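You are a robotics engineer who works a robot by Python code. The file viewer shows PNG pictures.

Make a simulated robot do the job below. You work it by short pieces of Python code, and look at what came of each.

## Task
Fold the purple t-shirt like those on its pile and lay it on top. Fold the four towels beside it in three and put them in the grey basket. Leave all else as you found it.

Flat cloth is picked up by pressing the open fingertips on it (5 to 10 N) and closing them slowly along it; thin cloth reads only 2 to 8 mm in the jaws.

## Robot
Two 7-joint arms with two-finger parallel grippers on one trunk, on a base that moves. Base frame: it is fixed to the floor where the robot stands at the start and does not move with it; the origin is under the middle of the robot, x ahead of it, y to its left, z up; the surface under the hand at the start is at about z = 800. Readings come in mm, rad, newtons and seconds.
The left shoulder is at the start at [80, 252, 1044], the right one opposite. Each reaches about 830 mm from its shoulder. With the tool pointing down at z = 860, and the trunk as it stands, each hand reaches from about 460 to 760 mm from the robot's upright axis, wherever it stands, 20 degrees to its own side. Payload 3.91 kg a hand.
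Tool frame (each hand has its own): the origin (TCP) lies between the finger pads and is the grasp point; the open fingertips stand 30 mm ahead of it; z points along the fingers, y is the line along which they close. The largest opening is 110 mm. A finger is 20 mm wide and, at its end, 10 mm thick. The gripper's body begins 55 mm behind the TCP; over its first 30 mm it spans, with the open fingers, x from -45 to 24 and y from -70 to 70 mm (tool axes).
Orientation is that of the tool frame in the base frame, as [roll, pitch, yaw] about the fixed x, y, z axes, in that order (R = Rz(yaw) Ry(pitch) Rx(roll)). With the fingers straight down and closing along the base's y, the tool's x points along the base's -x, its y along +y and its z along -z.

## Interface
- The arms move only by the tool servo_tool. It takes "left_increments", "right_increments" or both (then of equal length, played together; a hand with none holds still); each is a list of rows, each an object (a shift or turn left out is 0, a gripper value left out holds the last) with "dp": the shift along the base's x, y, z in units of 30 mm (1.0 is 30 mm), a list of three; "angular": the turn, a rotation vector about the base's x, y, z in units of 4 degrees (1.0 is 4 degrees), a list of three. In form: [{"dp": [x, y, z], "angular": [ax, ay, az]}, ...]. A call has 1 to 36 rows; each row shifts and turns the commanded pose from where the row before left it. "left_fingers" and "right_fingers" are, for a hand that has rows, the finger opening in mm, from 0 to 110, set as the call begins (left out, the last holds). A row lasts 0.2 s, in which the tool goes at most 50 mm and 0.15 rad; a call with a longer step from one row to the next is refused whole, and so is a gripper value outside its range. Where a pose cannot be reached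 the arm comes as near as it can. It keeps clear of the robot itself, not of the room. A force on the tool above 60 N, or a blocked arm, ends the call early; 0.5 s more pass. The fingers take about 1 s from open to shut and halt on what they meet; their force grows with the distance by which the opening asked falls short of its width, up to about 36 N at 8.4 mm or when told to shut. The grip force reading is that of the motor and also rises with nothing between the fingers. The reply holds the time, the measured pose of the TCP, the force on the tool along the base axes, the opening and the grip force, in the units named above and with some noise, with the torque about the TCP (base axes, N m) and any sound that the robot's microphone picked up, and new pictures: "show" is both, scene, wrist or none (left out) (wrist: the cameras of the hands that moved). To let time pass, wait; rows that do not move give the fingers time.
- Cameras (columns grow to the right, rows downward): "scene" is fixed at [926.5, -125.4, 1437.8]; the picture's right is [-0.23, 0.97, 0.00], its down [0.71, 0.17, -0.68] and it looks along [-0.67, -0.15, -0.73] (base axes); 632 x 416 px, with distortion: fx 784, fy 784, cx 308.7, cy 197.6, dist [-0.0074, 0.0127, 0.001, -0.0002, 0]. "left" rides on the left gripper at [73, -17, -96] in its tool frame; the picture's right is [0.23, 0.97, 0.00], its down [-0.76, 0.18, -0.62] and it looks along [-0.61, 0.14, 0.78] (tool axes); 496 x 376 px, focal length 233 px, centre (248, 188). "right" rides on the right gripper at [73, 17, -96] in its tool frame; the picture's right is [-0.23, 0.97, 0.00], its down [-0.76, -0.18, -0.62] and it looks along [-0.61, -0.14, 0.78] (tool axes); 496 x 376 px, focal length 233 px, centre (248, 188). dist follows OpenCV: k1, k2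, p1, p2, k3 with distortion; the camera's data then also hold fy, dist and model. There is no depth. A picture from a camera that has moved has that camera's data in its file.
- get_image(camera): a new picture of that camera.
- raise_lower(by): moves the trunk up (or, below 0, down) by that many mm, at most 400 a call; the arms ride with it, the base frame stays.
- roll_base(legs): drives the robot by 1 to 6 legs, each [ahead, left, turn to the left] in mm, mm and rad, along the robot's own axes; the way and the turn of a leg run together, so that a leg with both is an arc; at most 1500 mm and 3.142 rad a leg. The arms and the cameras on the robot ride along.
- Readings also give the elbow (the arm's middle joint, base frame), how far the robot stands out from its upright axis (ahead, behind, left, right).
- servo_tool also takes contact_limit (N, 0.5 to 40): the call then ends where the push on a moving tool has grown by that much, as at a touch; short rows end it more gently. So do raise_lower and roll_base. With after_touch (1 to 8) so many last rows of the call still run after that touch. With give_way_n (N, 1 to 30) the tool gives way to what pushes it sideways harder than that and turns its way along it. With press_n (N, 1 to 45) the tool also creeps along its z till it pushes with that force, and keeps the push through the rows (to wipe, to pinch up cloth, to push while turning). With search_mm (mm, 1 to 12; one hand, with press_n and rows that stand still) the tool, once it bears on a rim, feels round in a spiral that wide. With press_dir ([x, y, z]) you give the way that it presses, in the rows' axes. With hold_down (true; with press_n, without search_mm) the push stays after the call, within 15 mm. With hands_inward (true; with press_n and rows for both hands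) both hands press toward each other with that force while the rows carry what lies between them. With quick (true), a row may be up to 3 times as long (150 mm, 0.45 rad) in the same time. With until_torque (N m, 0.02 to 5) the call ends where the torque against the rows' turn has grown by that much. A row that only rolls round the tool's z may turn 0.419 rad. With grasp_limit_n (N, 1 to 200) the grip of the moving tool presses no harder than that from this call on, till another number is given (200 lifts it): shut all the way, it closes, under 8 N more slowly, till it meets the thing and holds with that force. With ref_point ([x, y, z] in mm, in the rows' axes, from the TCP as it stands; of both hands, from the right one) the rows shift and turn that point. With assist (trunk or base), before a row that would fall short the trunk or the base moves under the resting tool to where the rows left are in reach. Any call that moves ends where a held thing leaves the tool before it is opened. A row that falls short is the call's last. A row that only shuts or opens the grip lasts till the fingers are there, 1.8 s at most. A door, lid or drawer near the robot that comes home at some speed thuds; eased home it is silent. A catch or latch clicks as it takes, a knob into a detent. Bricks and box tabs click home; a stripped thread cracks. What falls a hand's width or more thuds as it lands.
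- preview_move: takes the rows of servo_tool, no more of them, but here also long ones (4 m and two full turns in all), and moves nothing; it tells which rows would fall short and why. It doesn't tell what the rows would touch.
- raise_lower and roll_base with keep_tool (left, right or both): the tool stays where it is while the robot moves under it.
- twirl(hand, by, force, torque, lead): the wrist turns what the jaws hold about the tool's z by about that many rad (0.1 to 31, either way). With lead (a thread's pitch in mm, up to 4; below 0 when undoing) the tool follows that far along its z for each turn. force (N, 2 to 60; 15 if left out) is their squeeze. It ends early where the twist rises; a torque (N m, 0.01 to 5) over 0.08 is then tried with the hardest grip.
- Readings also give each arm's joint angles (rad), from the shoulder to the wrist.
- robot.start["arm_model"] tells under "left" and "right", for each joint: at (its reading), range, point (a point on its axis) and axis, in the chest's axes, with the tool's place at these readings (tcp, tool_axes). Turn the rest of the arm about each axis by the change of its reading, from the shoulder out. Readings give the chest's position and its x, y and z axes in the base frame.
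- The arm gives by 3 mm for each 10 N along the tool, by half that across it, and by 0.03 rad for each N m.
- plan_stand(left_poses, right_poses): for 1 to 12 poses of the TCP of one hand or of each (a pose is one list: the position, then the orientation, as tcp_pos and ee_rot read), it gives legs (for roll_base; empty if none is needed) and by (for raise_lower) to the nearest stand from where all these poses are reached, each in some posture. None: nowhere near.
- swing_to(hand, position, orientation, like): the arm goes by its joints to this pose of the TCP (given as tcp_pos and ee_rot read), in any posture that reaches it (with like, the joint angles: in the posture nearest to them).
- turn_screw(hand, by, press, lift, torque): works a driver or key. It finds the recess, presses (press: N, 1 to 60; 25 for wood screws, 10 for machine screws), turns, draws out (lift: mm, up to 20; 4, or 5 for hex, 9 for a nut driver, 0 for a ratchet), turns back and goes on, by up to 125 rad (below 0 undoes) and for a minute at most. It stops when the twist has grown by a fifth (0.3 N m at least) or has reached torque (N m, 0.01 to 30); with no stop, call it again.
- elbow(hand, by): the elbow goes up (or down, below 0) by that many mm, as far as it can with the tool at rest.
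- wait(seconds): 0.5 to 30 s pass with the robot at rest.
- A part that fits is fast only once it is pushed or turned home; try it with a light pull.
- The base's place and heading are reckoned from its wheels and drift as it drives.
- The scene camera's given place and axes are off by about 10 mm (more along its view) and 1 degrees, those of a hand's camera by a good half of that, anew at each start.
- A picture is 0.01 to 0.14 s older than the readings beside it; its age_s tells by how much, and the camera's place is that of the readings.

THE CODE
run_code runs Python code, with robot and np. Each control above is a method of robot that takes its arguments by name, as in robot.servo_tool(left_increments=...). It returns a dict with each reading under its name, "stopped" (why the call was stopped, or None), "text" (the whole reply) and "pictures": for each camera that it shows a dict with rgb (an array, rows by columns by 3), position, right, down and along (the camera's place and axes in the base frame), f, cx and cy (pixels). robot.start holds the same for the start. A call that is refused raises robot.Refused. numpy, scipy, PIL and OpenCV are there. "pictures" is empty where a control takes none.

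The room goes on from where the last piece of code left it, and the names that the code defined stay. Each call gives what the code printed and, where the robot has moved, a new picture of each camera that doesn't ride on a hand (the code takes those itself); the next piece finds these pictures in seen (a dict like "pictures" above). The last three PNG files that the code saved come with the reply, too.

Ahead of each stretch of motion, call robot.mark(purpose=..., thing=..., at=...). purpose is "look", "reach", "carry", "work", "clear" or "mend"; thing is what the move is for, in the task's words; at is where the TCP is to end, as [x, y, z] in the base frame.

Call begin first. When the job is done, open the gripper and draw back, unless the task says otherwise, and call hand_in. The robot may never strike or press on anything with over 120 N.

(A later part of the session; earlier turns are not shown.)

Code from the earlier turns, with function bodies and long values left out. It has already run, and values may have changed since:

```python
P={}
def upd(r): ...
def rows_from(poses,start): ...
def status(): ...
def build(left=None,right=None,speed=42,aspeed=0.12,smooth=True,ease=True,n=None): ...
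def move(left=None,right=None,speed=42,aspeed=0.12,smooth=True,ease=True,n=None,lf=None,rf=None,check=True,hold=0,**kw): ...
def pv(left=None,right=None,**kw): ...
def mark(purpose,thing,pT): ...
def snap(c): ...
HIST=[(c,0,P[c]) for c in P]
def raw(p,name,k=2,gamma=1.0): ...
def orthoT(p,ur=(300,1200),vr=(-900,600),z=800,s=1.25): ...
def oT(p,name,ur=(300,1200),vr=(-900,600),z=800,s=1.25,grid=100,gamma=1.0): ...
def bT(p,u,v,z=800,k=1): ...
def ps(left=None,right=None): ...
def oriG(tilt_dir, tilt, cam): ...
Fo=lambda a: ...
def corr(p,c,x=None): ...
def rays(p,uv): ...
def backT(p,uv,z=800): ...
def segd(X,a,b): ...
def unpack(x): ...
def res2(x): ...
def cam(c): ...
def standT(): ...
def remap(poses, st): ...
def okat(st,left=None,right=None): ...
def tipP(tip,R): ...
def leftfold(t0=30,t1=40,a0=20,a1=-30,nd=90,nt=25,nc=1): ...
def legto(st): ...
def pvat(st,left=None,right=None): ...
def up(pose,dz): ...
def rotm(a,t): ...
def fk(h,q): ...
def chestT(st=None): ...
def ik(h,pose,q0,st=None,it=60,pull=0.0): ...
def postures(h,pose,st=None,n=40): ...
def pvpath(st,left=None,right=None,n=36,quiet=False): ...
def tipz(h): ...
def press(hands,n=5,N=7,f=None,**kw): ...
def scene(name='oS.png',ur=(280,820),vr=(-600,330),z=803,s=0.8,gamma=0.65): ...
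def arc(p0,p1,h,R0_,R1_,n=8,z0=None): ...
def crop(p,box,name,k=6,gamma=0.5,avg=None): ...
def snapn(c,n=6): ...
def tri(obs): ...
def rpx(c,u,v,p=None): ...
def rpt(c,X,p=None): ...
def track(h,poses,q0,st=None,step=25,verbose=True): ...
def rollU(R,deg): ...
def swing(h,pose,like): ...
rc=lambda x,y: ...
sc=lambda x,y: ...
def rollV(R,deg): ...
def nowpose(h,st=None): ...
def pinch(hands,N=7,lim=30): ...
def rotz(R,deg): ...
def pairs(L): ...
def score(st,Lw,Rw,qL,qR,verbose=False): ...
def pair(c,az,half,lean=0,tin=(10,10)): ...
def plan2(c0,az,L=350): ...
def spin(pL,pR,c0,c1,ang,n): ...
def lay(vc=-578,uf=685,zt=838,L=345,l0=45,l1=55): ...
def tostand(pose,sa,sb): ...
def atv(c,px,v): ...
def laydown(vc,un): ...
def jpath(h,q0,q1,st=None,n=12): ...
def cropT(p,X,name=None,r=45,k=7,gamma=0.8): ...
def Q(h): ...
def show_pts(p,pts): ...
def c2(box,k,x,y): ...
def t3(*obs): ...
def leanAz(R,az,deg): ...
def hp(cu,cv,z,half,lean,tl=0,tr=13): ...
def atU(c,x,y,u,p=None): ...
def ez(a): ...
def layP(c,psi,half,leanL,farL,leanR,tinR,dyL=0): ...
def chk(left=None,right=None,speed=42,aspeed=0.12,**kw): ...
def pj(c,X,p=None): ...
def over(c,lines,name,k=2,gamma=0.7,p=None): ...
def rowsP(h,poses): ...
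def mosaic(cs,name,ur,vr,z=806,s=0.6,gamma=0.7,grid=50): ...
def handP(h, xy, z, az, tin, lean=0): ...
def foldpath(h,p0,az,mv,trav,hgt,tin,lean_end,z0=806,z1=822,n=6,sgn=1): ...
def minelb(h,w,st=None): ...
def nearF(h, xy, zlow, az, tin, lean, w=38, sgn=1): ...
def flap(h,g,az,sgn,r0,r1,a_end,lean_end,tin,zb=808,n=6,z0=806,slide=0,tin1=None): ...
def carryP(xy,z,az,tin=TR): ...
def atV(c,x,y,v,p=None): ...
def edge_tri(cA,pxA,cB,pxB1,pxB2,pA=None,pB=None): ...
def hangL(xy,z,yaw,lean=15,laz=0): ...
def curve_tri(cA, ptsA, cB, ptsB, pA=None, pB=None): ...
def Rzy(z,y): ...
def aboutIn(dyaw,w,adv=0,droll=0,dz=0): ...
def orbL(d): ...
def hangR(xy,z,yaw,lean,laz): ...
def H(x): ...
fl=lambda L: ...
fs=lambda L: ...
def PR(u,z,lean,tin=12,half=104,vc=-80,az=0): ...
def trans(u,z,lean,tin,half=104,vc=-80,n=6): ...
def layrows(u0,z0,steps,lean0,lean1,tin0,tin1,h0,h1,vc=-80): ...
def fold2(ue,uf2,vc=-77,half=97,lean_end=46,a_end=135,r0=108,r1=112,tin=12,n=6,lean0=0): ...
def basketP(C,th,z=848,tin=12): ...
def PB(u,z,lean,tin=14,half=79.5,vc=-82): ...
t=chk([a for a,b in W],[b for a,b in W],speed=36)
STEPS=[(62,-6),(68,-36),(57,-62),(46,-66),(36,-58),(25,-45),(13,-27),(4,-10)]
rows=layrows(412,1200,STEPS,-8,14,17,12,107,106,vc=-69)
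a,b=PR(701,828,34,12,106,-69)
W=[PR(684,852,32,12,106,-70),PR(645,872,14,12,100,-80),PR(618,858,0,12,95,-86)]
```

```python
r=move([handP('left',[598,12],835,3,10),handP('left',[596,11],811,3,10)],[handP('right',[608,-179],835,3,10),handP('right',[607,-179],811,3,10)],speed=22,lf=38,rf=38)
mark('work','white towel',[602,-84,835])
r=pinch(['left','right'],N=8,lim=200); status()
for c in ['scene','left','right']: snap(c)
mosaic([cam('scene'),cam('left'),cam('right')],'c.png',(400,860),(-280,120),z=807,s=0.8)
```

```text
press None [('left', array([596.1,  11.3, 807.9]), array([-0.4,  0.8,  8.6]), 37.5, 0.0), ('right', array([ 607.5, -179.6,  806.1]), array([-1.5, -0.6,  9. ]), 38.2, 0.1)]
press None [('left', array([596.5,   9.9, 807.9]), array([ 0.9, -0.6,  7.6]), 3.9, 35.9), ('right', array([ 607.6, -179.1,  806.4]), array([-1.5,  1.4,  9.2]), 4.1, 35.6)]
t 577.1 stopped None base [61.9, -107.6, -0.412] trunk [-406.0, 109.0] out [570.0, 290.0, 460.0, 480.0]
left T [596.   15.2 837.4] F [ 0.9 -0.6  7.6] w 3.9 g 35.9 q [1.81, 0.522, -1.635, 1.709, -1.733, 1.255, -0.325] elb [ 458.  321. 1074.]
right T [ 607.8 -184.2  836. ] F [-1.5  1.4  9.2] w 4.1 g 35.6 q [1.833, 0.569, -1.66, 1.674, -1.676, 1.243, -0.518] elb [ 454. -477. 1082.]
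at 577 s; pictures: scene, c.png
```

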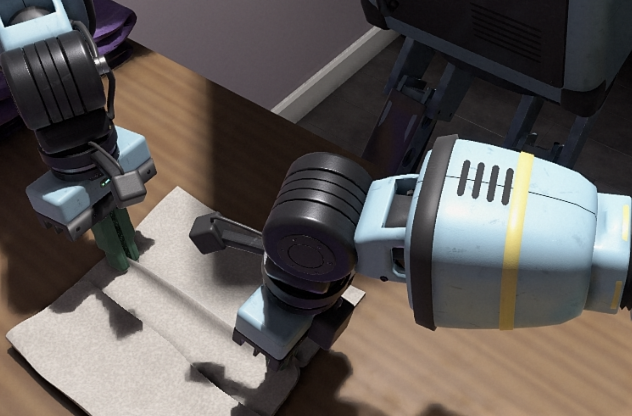

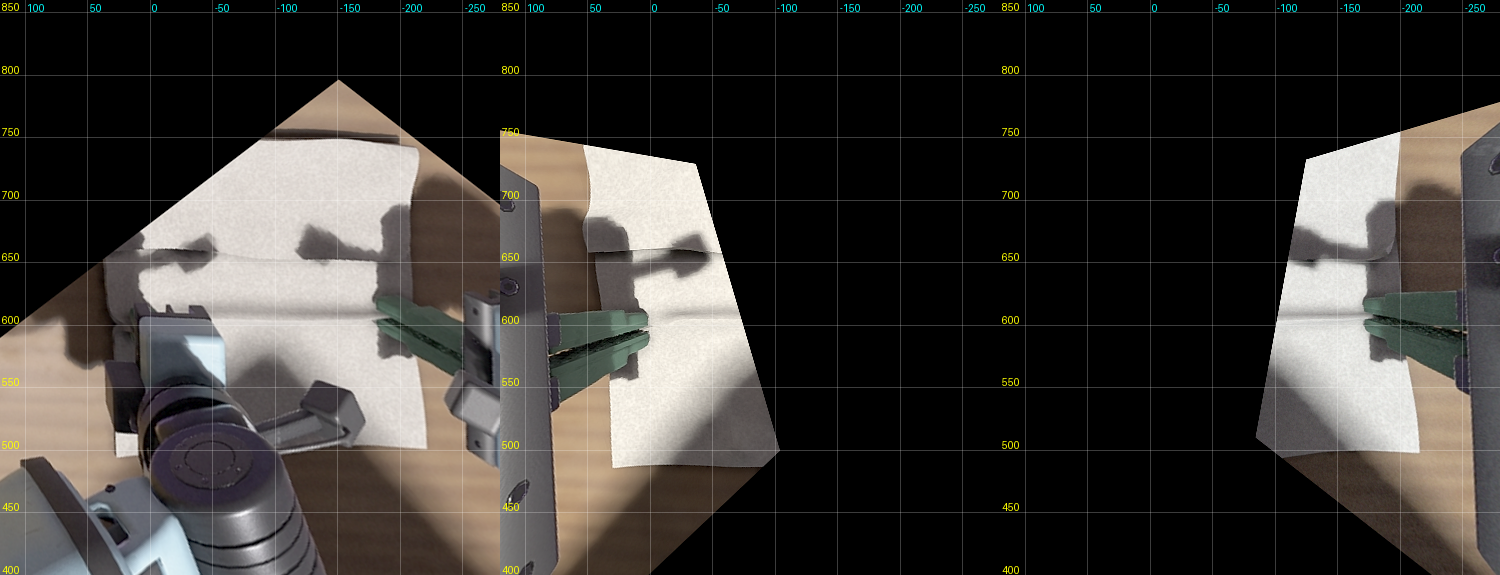

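```python
mark('carry','white towel',[850,-5,1100])
wl=[handP('left',[600,10],860,3,10,0)]; wr=[handP('right',[610,-178],860,3,10,0)]
for u,z,ln,vc in ((620,960,3,-82),(640,1075,6,-78),(655,1168,10,-74)):
    a,b=PR(u,z,ln,12,93.5,vc); wl.append(a); wr.append(b)
print(chk(wl,wr,speed=36)[:200])
r=move(wl,wr,speed=36,hold=3); status()
for c in ['scene','left','right']: snap(c)
raw(P['right'],'a.png',k=1.3,gamma=0.7); raw(P['left'],'b.png',k=1.3,gamma=0.7); raw(P['scene'],'c.png',k=1.6,gamma=0.7)
```

```text
every row is in reach
t 580.2 stopped None base [61.9, -107.6, -0.412] trunk [-406.0, 109.0] out [600.0, 290.0, 440.0, 450.0]
left T [ 649.4   26.8 1193. ] F [ 0.1 -0.3 -0.2] w 3.8 g 35.9 q [2.367, 0.436, -1.344, 1.414, -1.353, 1.712, -0.534] elb [ 457.  296. 1249.]
right T [ 648.9 -174.8 1192.5] F [-0.7  0.3 -0.6] w 3.9 g 36.2 q [2.379, 0.464, -1.365, 1.435, -1.34, 1.693, -0.536] elb [ 454. -445. 1251.]
at 580 s; pictures: scene, a.png, b.png, c.png
```

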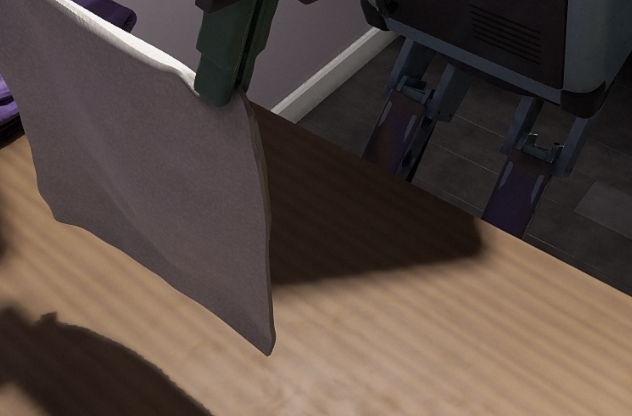

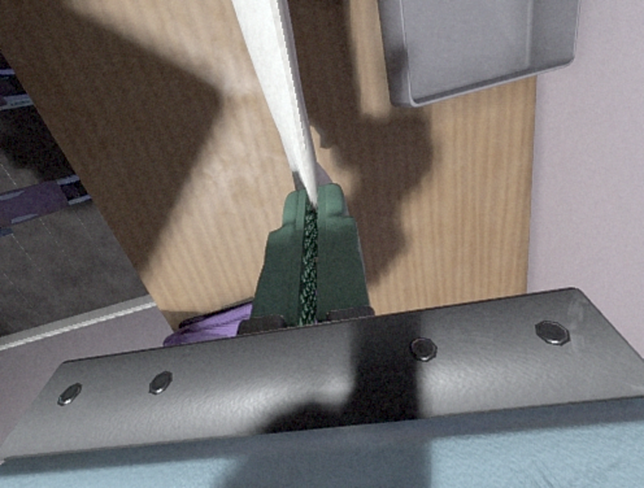

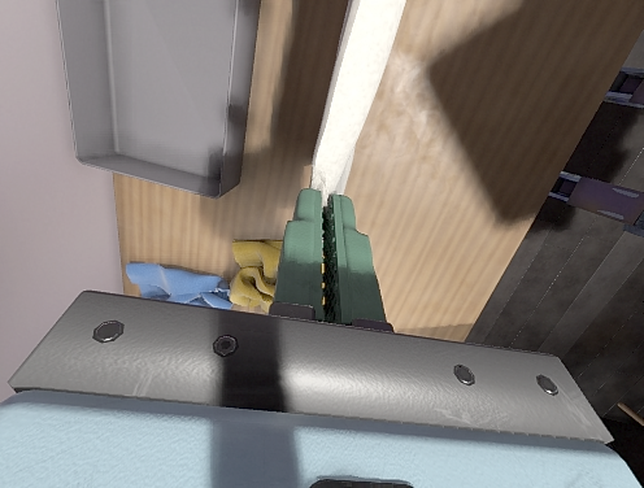

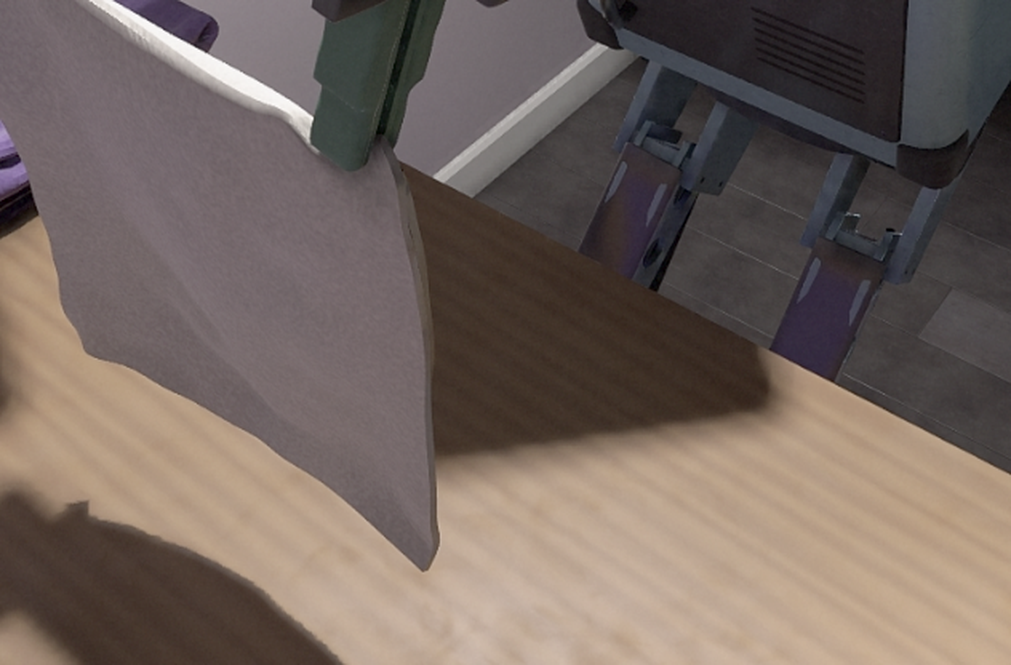

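```python
for x,y in [(77,162),(222,197)]: print('L',bT(cam('left'),x/1.3,y/1.3,880).round(0))
for x,y in [(410,106),(575,62)]: print('R',bT(cam('right'),x/1.3,y/1.3,880).round(0))
print('hem',[atU('scene',x/1.6,y/1.6,u) for (x,y),u in (((427,572),675),((85,352),665),((260,440),660))])
r=upd(robot.roll_base(legs=[legto((245,-6,0))])); status(); print(standT(),tipz('left'),tipz('right'))
for c in ['left','right']: snap(c)
mosaic([cam('left'),cam('right')],'c.png',(750,1080),(-220,200),z=880,s=0.7)
```

```text
L [1038.  140.  880.]
L [813. 137. 880.]
R [ 816. -165.  880.]
R [1045. -165.  880.]
hem [array([675.,  64., 964.]), array([ 665., -182.,  929.]), array([660., -54., 948.])]
t 584.8 stopped None base [226.6, -101.3, -0.409] trunk [-403.0, 111.0] out [600.0, 290.0, 440.0, 450.0]
left T [ 795.4   95.3 1192.8] F [-0.1 -0.3 -0.1] w 3.8 g 36.4 q [2.365, 0.436, -1.344, 1.414, -1.353, 1.712, -0.534] elb [ 604.  365. 1249.]
right T [ 795.  -106.  1192.8] F [-0.8  0.2 -0.5] w 3.9 g 35.4 q [2.379, 0.463, -1.363, 1.429, -1.339, 1.695, -0.539] elb [ 600. -376. 1251.]
(np.float64(248.19909353779656), np.float64(-2.5416465167522735), np.float64(0.06602617914933272)) [ 800.24809852   89.13407567 1163.83756956] [ 800.01791525  -99.78192219 1163.88072788]
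at 585 s; pictures: scene, c.png
```

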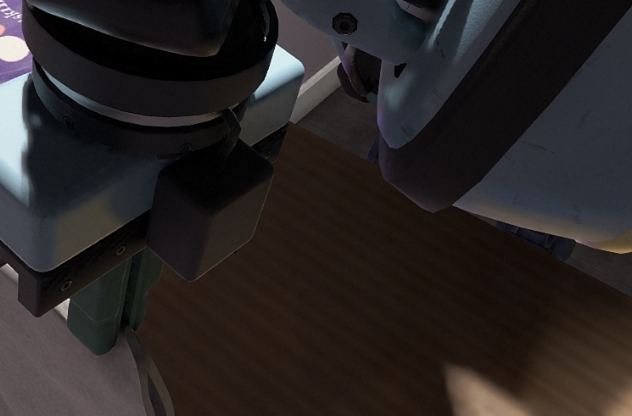

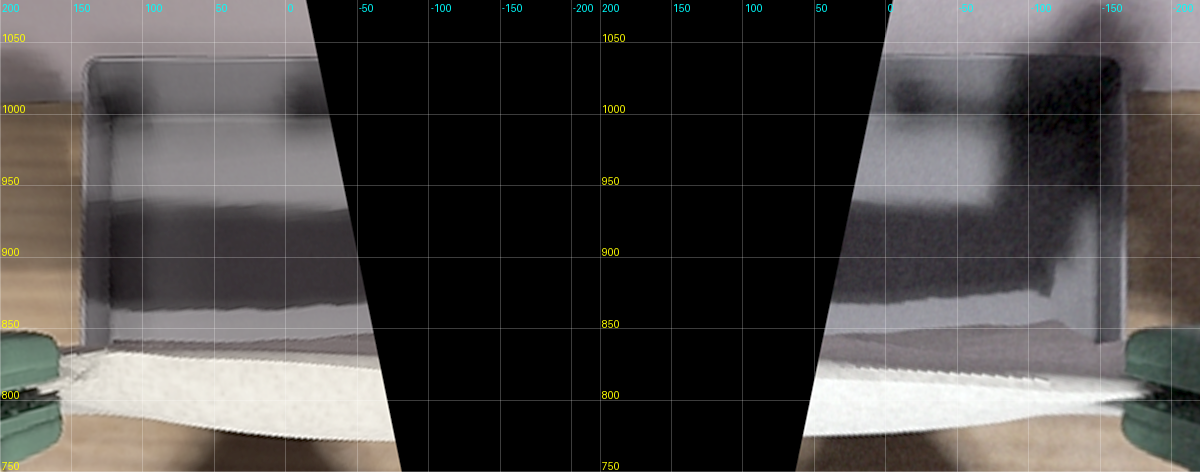

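```python
VB=-12.5
def PB(u,z,lean,tin=12,half=93.5): return PR(u,z,lean,tin,half,VB)
W=[PB(832,1150,8),PB(838,1110,6),PB(838,1076,5)]
print(chk([a for a,b in W],[b for a,b in W],speed=22)[:200])
r=move([a for a,b in W],[b for a,b in W],speed=20,hold=5); status()
for c in ['left','right']: snap(c)
raw(P['right'],'a.png',k=1.5,gamma=0.7); raw(P['left'],'b.png',k=1.5,gamma=0.7)
mosaic([cam('left'),cam('right')],'c.png',(750,1080),(-220,200),z=812,s=0.7)
```

```text
every row is in reach
t 589.9 stopped None base [226.8, -101.3, -0.409] trunk [-403.0, 111.0] out [640.0, 290.0, 420.0, 440.0]
left T [ 835.5   87.4 1105. ] F [ 0.2 -0.  -0.1] w 3.8 g 36.1 q [2.215, 0.386, -1.398, 1.302, -1.414, 1.625, -0.623] elb [ 623.  348. 1203.]
right T [ 836.6 -112.  1104.8] F [-0.9  0.3 -0.5] w 3.9 g 35.5 q [2.225, 0.438, -1.415, 1.325, -1.398, 1.625, -0.656] elb [ 618. -368. 1205.]
at 590 s; pictures: scene, a.png, b.png, c.png
```

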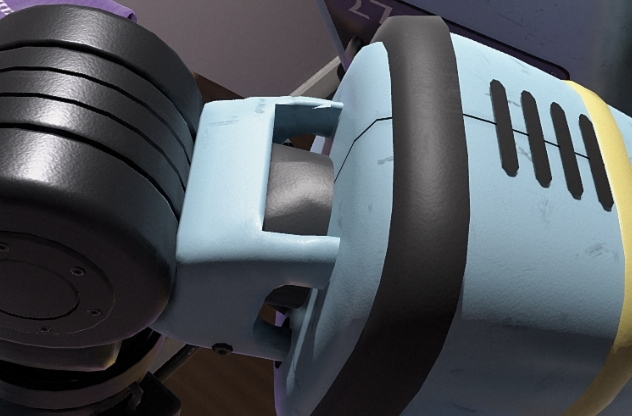

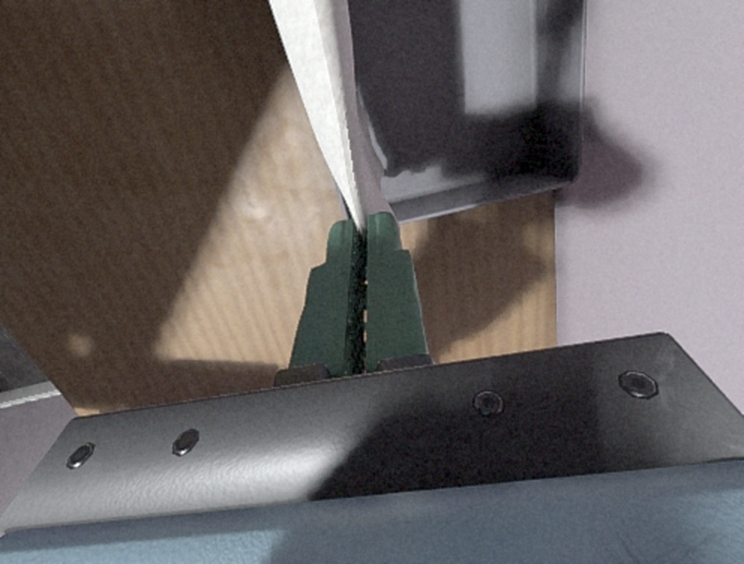

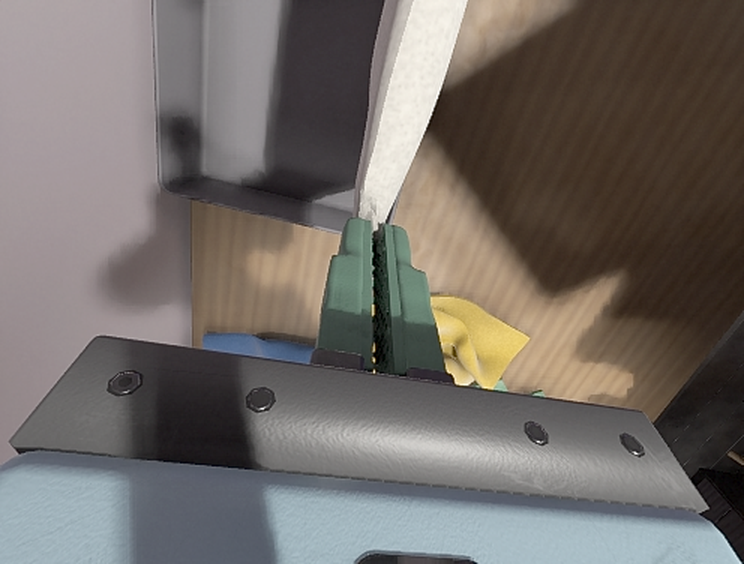

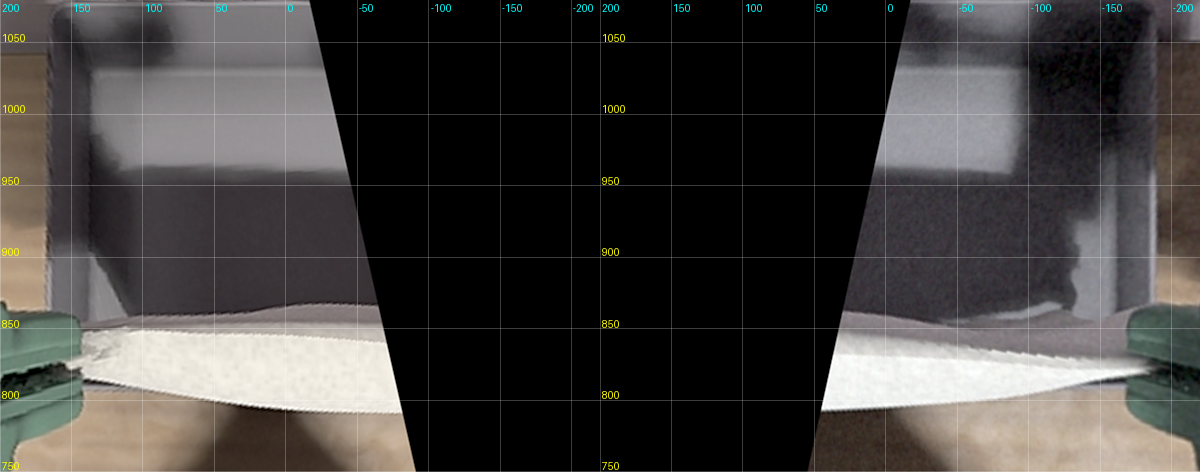

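```python
def brows(u0,z0,steps,leans,half=93.5):
    u,z=u0,z0; L=[];R=[]
    for (du,dz),ln in zip(steps,leans):
        u+=du; z+=dz; a,b=PB(u,z,ln,half=half); L.append(a); R.append(b)
    return dict(left_increments=rowsP('left',L),right_increments=rowsP('right',R))
rows=brows(838,1076,[(46,-9),(42,-39),(30,-48),(18,-34),(8,-14)],[6,10,15,19,22],93)
print(robot.preview_move(**rows)['text'][:300])
mark('work','white towel',[971,-12,960])
r=upd(robot.servo_tool(**rows,quick=True)); status()
for c in ['left','right']: snap(c)
raw(P['right'],'a.png',k=1.5,gamma=0.7); raw(P['left'],'b.png',k=1.5,gamma=0.7)
mosaic([cam('left'),cam('right')],'c.png',(780,1080),(-200,180),z=811,s=0.65)
```

```text
every row is in reach
t 592.6 stopped None base [226.8, -101.3, -0.409] trunk [-403.0, 111.0] out [760.0, 290.0, 360.0, 380.0]
left T [971.4  87.3 959.7] F [-0.2 -0.4 -0.2] w 3.6 g 35.7 q [1.991, 0.213, -1.506, 0.878, -1.709, 1.157, -0.937] elb [ 641.  292. 1128.]
right T [ 970.4 -111.3  959.8] F [-0.9  0.3 -0.3] w 3.9 g 35.7 q [1.993, 0.271, -1.511, 0.923, -1.691, 1.157, -0.942] elb [ 639. -314. 1129.]
at 593 s; pictures: scene, a.png, b.png, c.png
```

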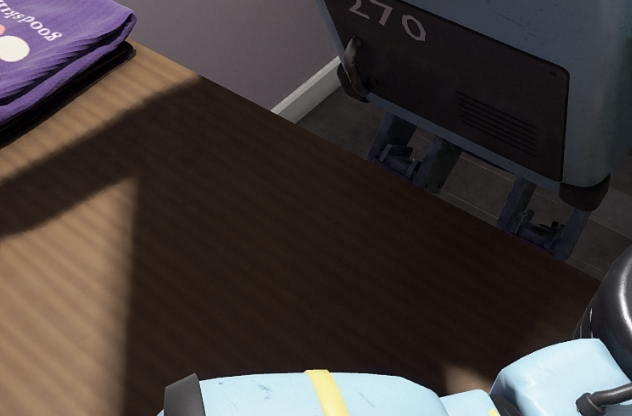

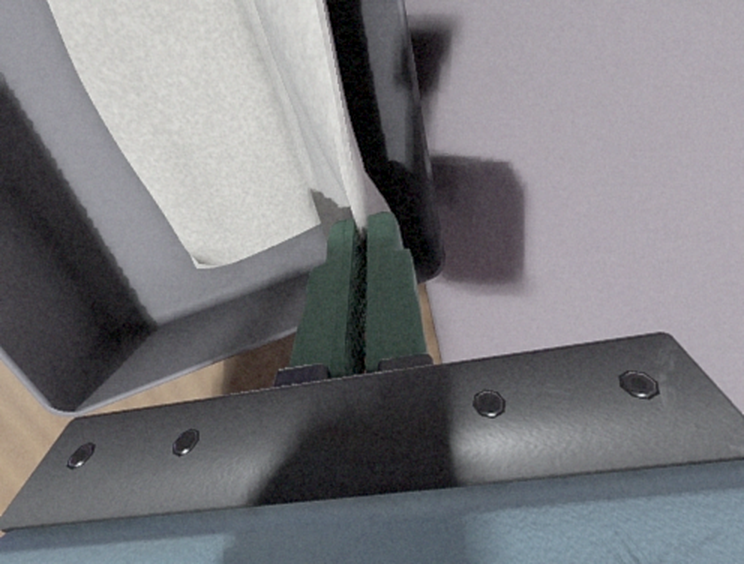

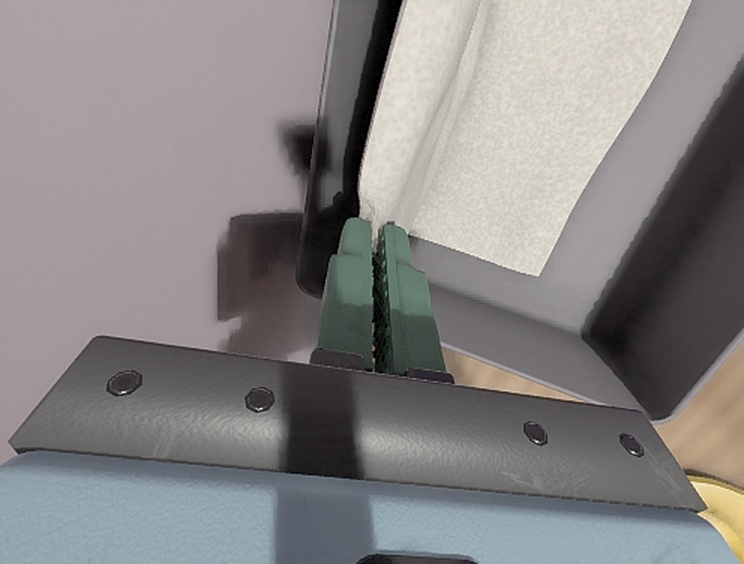

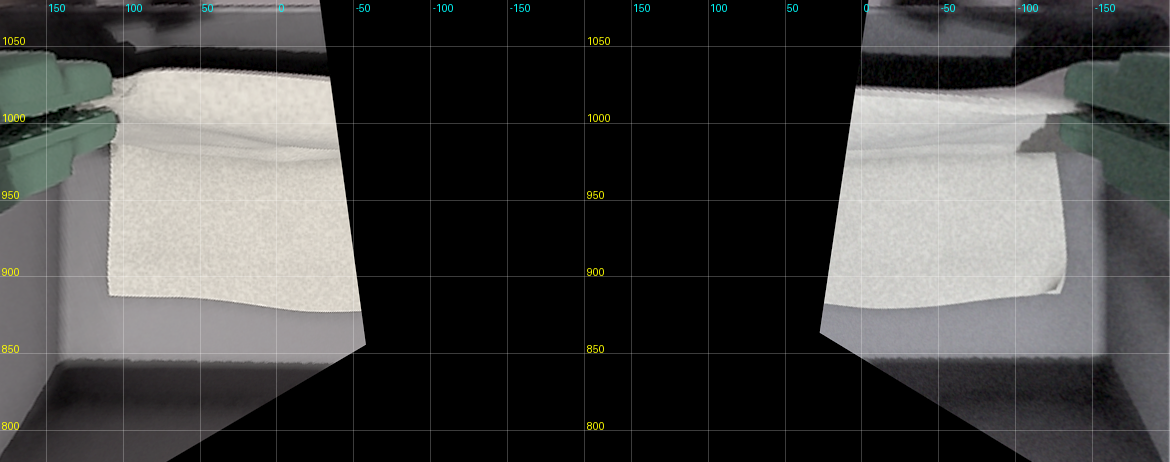

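```python
W=[PB(995,926,23,half=93),PB(993,917,23,half=93)]
r=move([a for a,b in W],[b for a,b in W],n=2,ease=False,hold=1)
W=[PB(976,914,24,half=93),PB(943,902,26,half=93),PB(914,879,28,half=93),PB(896,850,30,half=93)]
print(chk([a for a,b in W],[b for a,b in W],speed=22)[:200])
r=move([a for a,b in W],[b for a,b in W],speed=22,hold=1); status()
for c in ['left','right']: snap(c)
raw(P['right'],'a.png',k=1.5,gamma=0.7); raw(P['left'],'b.png',k=1.5,gamma=0.7)
mosaic([cam('left'),cam('right')],'c.png',(780,1080),(-200,180),z=820,s=0.65)
```

```text
every row is in reach
t 596.1 stopped None base [226.8, -101.3, -0.409] trunk [-403.0, 111.0] out [660.0, 290.0, 450.0, 470.0]
left T [880.4  86.9 875.9] F [ 0.2  0.1 -0.1] w 3.6 g 36.0 q [1.883, 0.475, -1.663, 1.524, -2.098, 0.986, -0.408] elb [ 615.  375. 1092.]
right T [ 881.1 -111.8  875.4] F [-0.8 -0.1 -0.5] w 3.8 g 36.1 q [1.885, 0.532, -1.669, 1.548, -2.086, 0.958, -0.442] elb [ 609. -397. 1093.]
at 596 s; pictures: scene, a.png, b.png, c.png
```

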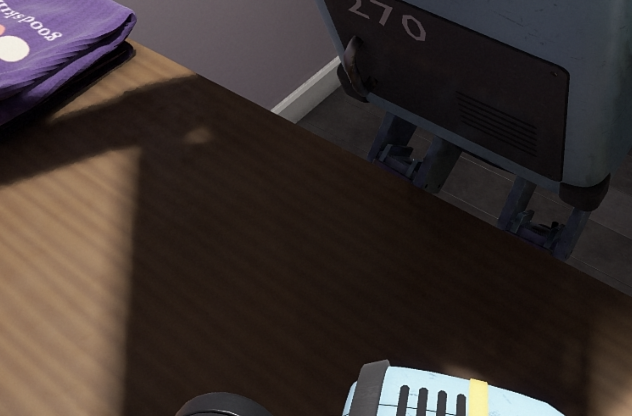

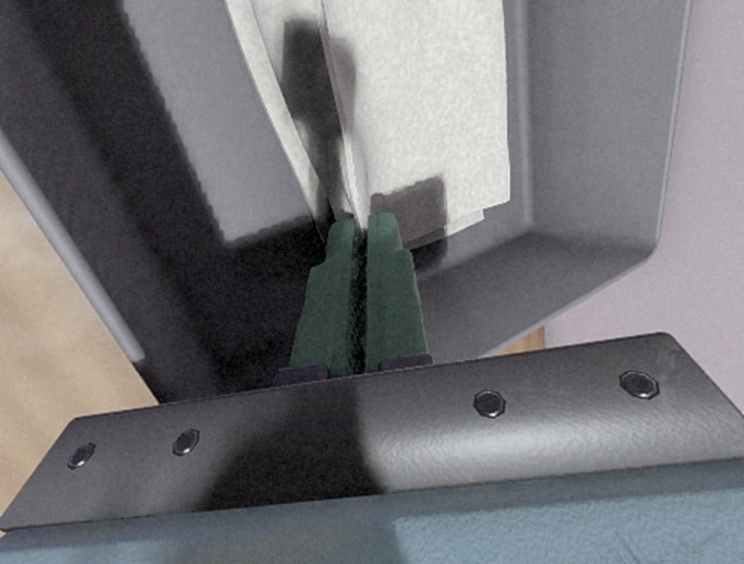

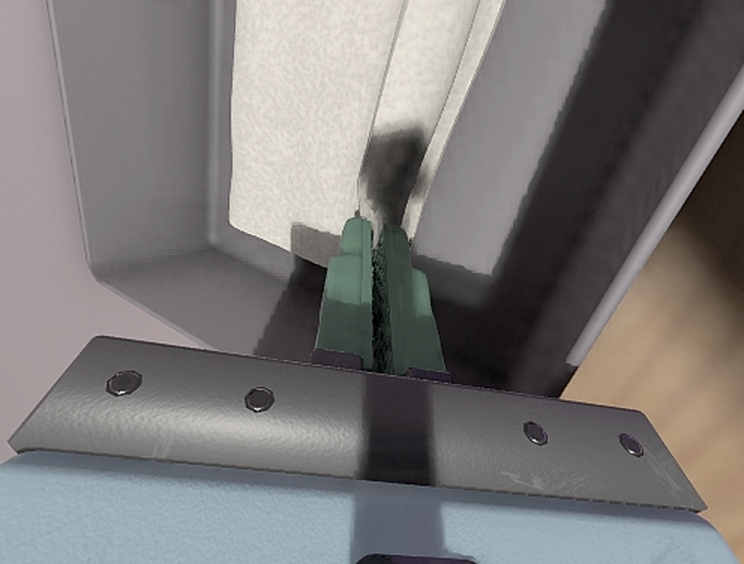

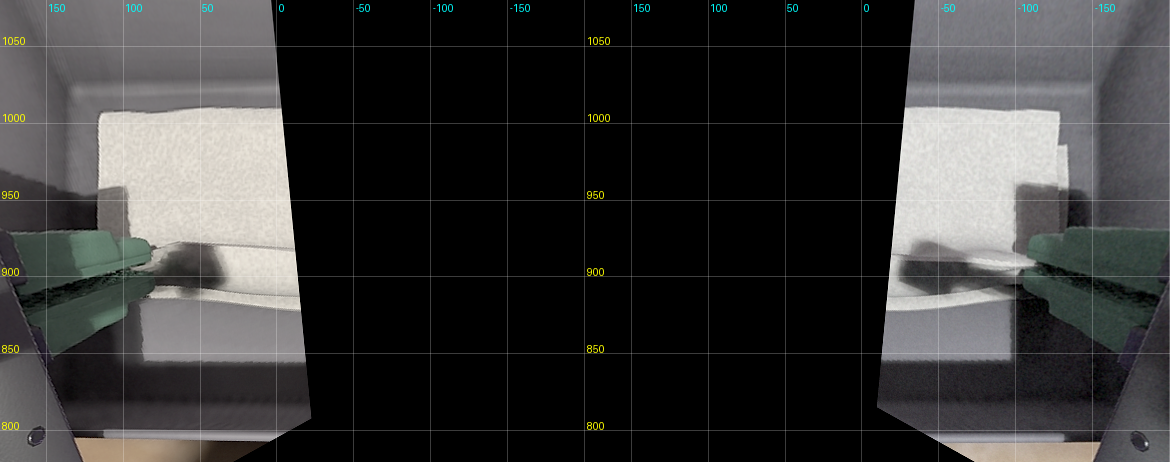

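```python
W=[PB(886,846,31,half=93)]
r=move([a for a,b in W],[b for a,b in W],n=2,ease=False)
mark('clear','white towel',[880,-12,960])
a,b=PB(884,847,31,half=93); r=move([a],[b],n=1,lf=15,rf=15,hold=1)
W=[PB(870,870,30,half=93),PB(872,905,22,half=93),PB(885,935,14,half=93)]
r=move([a for a,b in W],[b for a,b in W],speed=30,hold=1); status()
for c in ['left','right']: snap(c)
raw(P['right'],'a.png',k=1.5,gamma=0.9); raw(P['left'],'b.png',k=1.5,gamma=0.9)
mosaic([cam('left'),cam('right')],'c.png',(780,1080),(-200,180),z=822,s=0.65,gamma=1.0)
```

```text
t 598.9 stopped None base [226.8, -101.3, -0.409] trunk [-403.0, 111.0] out [680.0, 290.0, 430.0, 440.0]
left T [878.1  87.9 963.1] F [-0.   0.1 -0.2] w 14.7 g 0.0 q [2.03, 0.417, -1.56, 1.349, -1.637, 1.26, -0.661] elb [ 625.  357. 1140.]
right T [ 877.9 -112.   963.2] F [-0.8  0.1 -0.5] w 14.8 g 0.0 q [2.025, 0.464, -1.55, 1.374, -1.639, 1.274, -0.682] elb [ 621. -376. 1139.]
at 599 s; pictures: scene, a.png, b.png, c.png
```

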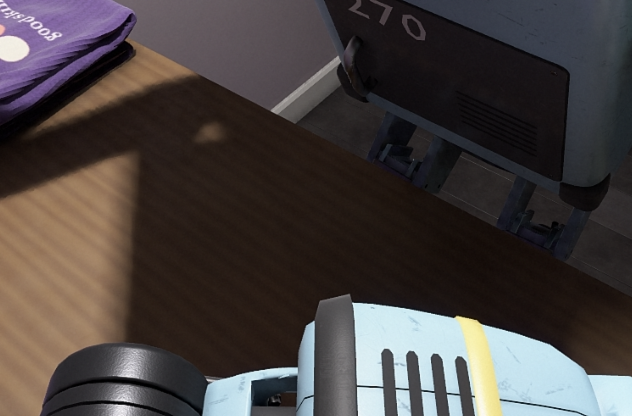

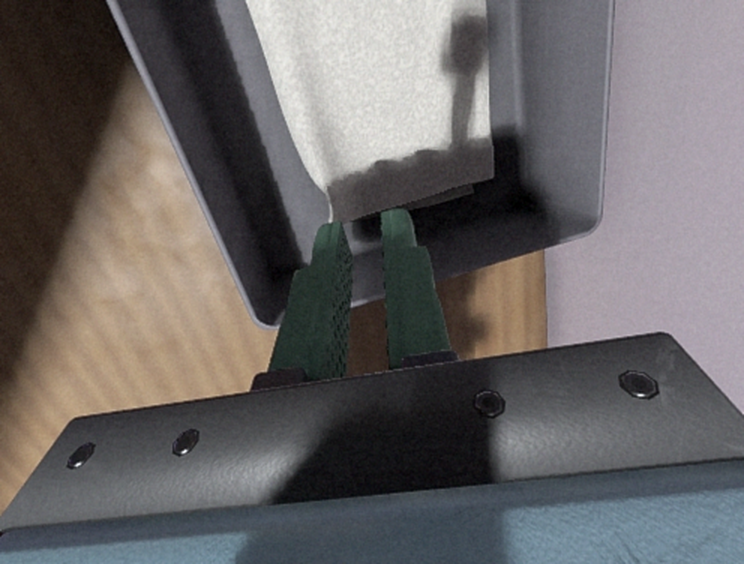

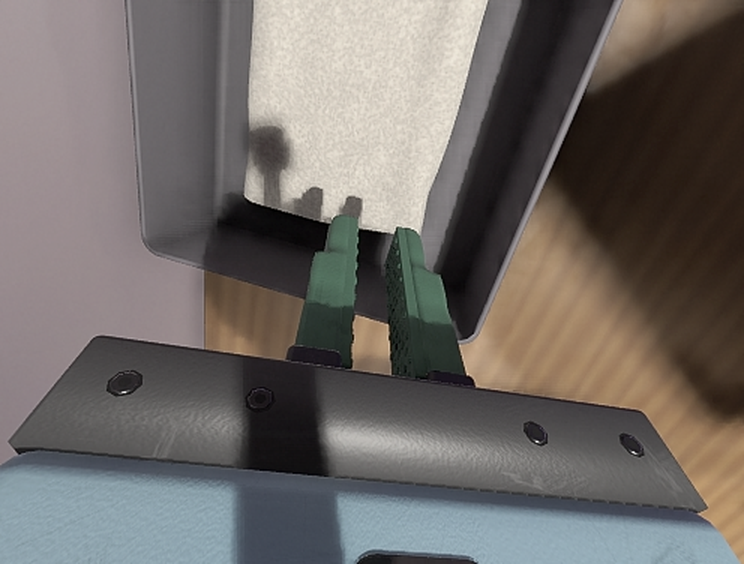

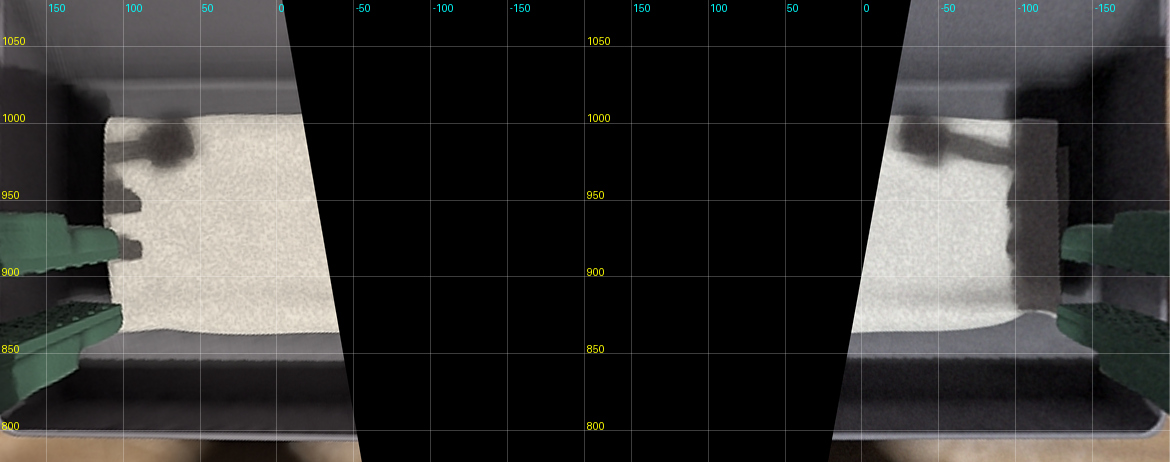

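```python
mark('reach','yellow towel',[690,370,1020])
wl=[handP('left',[820,190],975,0,10,10),handP('left',[700,385],1000,0,8,2)]
wr=[handP('right',[800,-100],945,0,12,10),handP('right',[700,-60],950,0,12,4)]
print(chk(wl,wr,speed=44)[:200])
r=move(wl,wr,speed=44,hold=1); status()
a=snapn('left',4); P['left']=a; raw(a,'a.png',k=2.2,gamma=0.9)
mosaic([cam('left')],'c.png',(440,1060),(130,560),z=810,s=0.6,gamma=0.9)
```

```text
every row is in reach
t 601.4 stopped None base [226.8, -101.3, -0.409] trunk [-403.0, 111.0] out [500.0, 290.0, 630.0, 470.0]
left T [ 698.3  388.1 1030.2] F [0.5 0.1 0. ] w 14.7 g 0.1 q [2.143, 1.293, -1.475, 1.895, -1.384, 1.648, -0.951] elb [ 427.  562. 1159.]
right T [697.9 -66.3 979.4] F [-0.9 -0.  -0.2] w 14.8 g 0.1 q [2.07, 0.56, -1.55, 1.974, -1.559, 1.374, -0.155] elb [ 608. -405. 1155.]
at 601 s; pictures: scene, a.png, c.png
```

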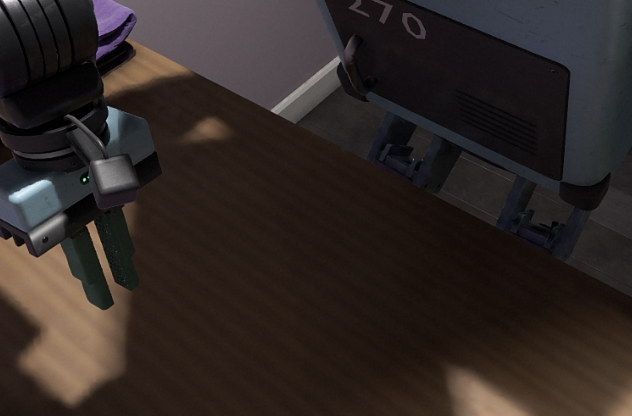

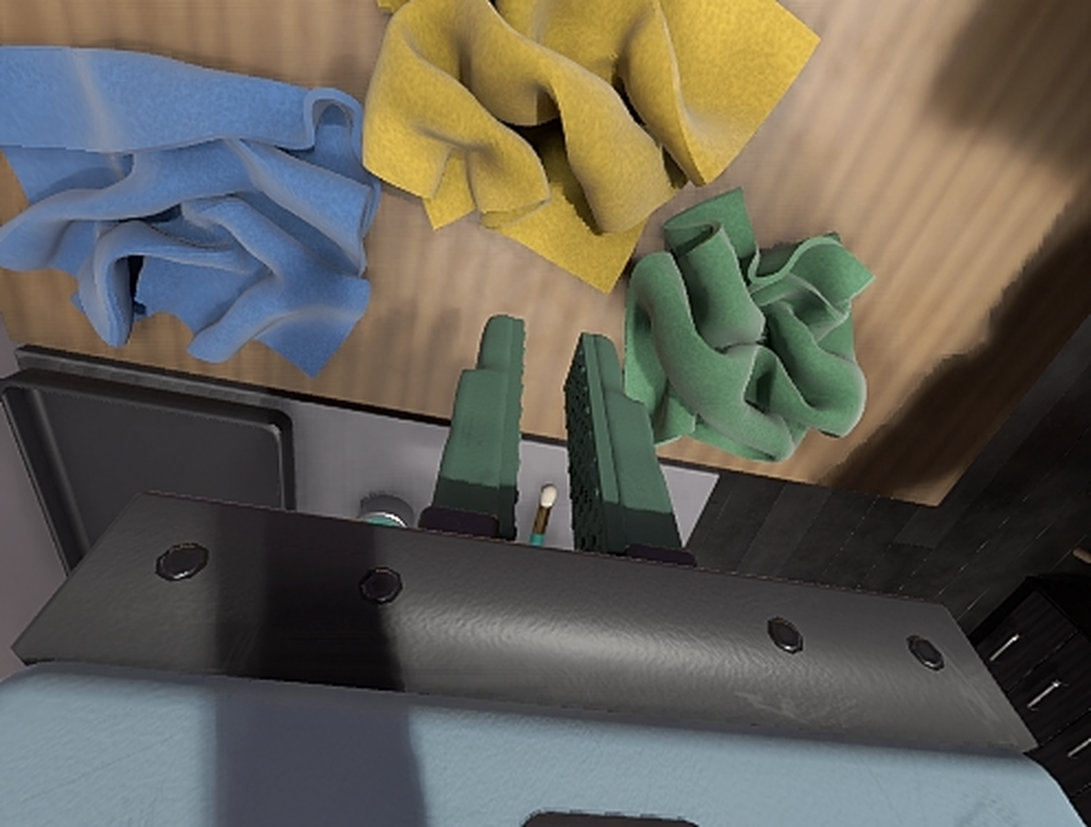

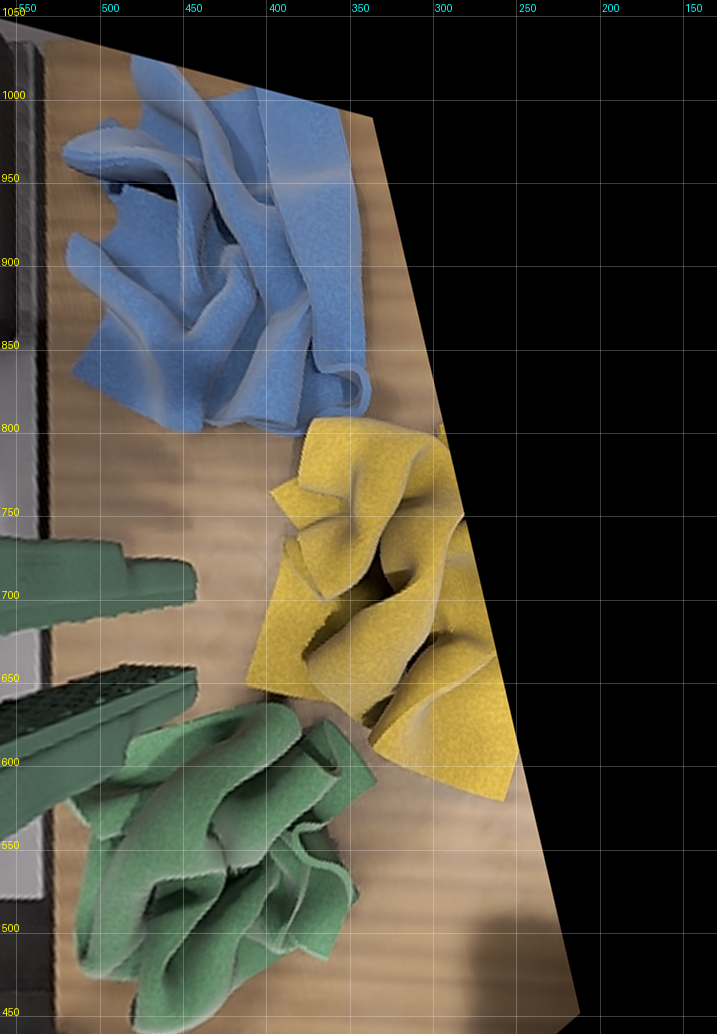

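```python
Ls=[h for h in HIST if h[0]=='left']; print([h[1] for h in Ls][-14:])
pk=[h for h in Ls if abs(h[1]-551.8)<0.5][0][2]; pk2=[h for h in Ls if abs(h[1]-562.2)<0.5][0][2]
mosaic([corr(pk,'left'),corr(pk2,'left')],'c.png',(540,880),(170,450),z=808,s=0.4,gamma=1.0)
pr=[h for h in HIST if h[0]=='right' and abs(h[1]-401)<0.5][0][2]; crop(pr,(190,70,380,180),'a.png',k=6,gamma=0.9)
```

```text
[533.2, 536.0, 537.7, 551.8, 562.2, 568.3, 572.2, 577.1, 580.2, 584.8, 589.9, 592.6, 596.1, 598.9]
at 601 s; pictures: c.png, a.png
```

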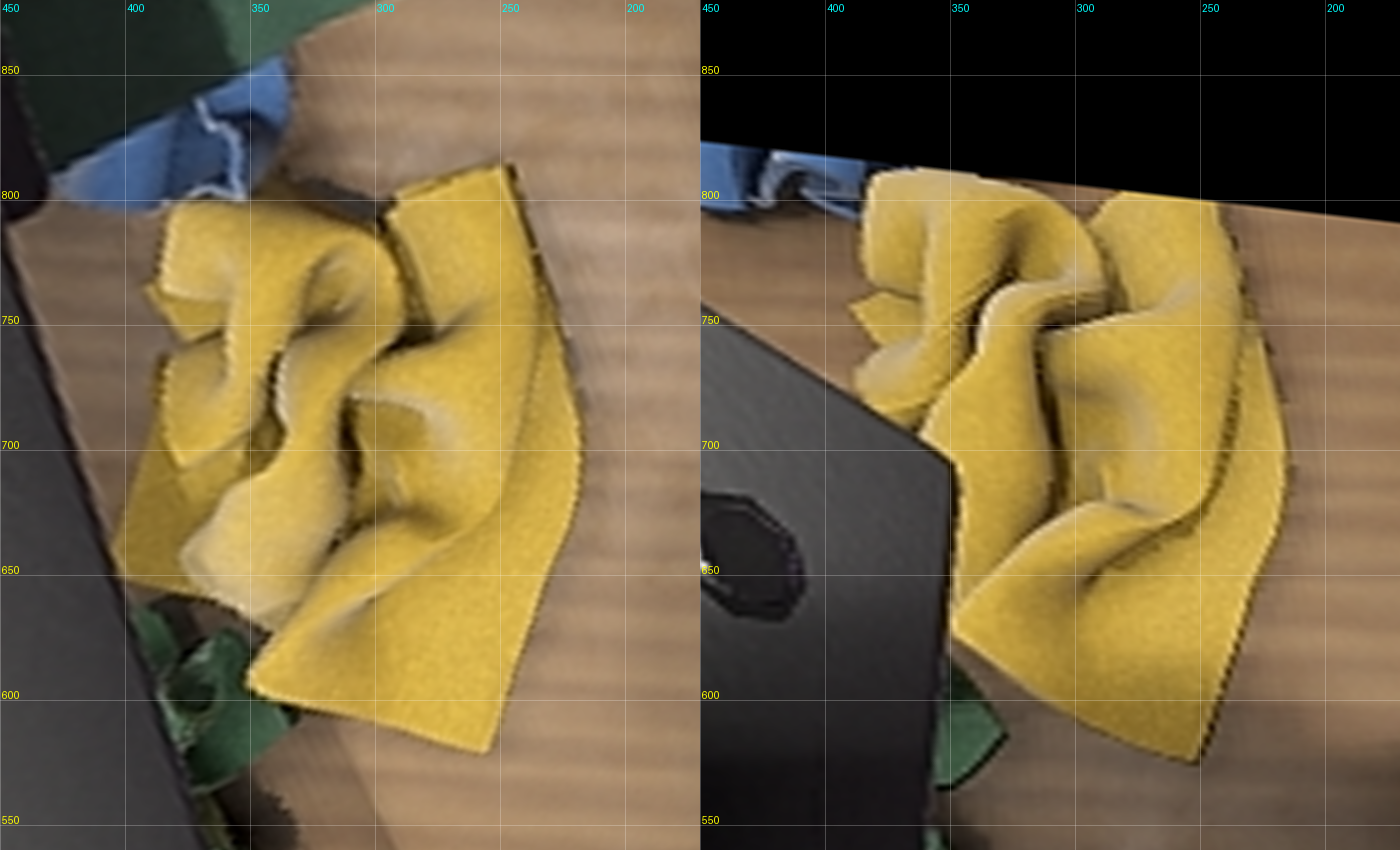

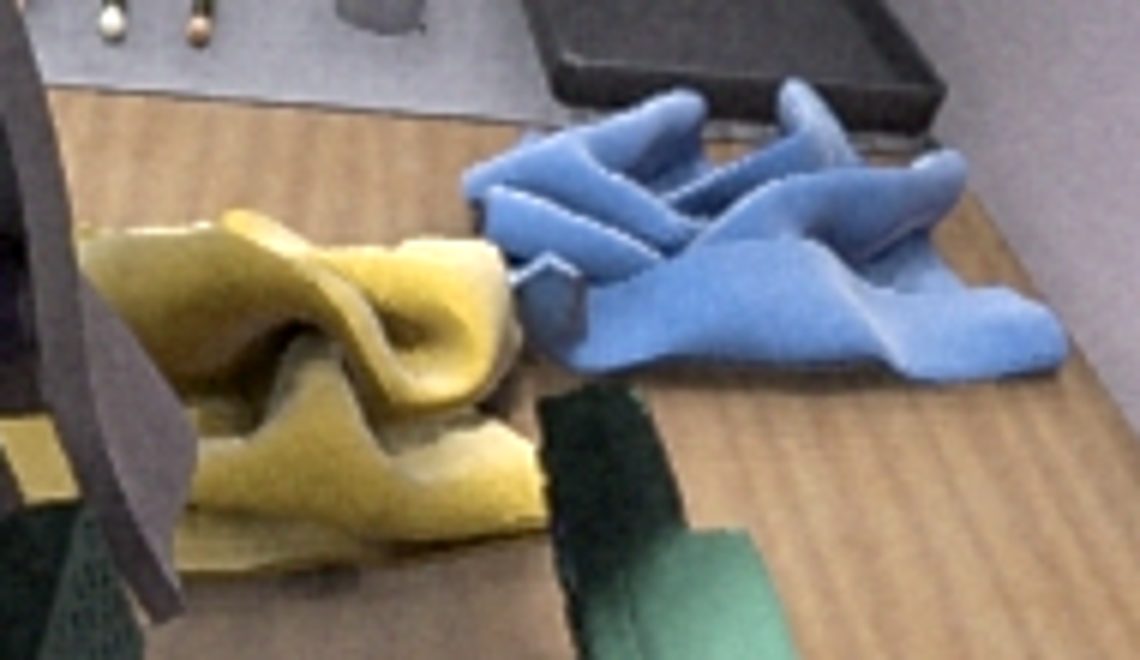

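```python
mark('reach','yellow towel',[608,268,880])
r=upd(robot.roll_base(legs=[legto((200,170,0))],keep_tool='left')); status(); print(standT())
wr=[handP('right',[625,215],905,-10,11,2),handP('right',[608,266],862,-16,10,0)]
wl=[handP('left',[690,420],975,-6,10,1),handP('left',[680,440],945,-12,14,0)]
t=chk(wl,wr,speed=40); print(t[:300])
```

```text
t 605.7 stopped None base [248.3, 74.9, -0.408] trunk [-403.0, 111.0] out [560.0, 290.0, 550.0, 470.0]
left T [ 698.1  387.9 1029.5] F [0.2 0.2 0.2] w 14.7 g 0.1 q [2.171, 0.85, -1.518, 1.831, -1.396, 1.566, -0.579] elb [ 501.  652. 1175.]
right T [648.8 105.  979.5] F [-1.   0.  -0.3] w 14.8 g 0.0 q [2.091, 0.562, -1.562, 1.976, -1.548, 1.365, -0.154] elb [ 558. -234. 1157.]
(np.float64(197.83971120732537), np.float64(167.69719338558443), np.float64(0.12332195866241509))
every row is in reach
at 606 s; pictures: scene
```

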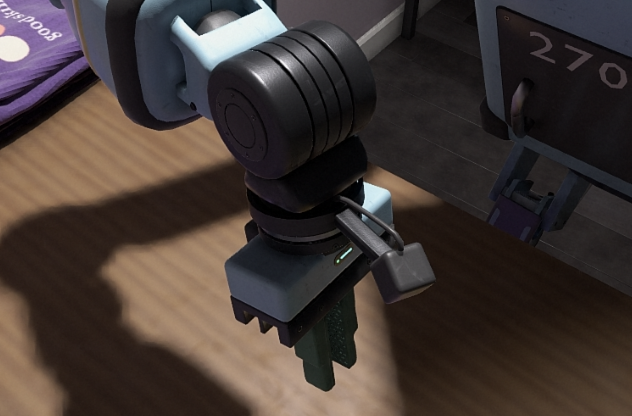

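```python
r=move(right=wr,speed=40,rf=38,hold=1); status()
a=snapn('right',3); P['right']=a; raw(a,'a.png',k=1.6,gamma=0.9); snap('left')
mosaic([cam('right'),cam('left')],'c.png',(520,760),(180,440),z=807,s=0.4,gamma=0.9)
```

```text
t 607.3 stopped None base [248.3, 75.0, -0.408] trunk [-403.0, 111.0] out [560.0, 290.0, 550.0, 320.0]
left T [ 698.1  388.4 1029.4] F [0.1 0.3 0.1] w 14.7 g 0.0 q [2.169, 0.85, -1.52, 1.831, -1.396, 1.564, -0.581] elb [ 500.  651. 1175.]
right T [606.6 261.1 891.2] F [-0.8 -0.  -0.1] w 37.8 g 0.1 q [1.96, 0.073, -1.682, 1.717, -1.719, 1.306, 0.372] elb [ 594.  -77. 1113.]
at 607 s; pictures: scene, a.png, c.png
```

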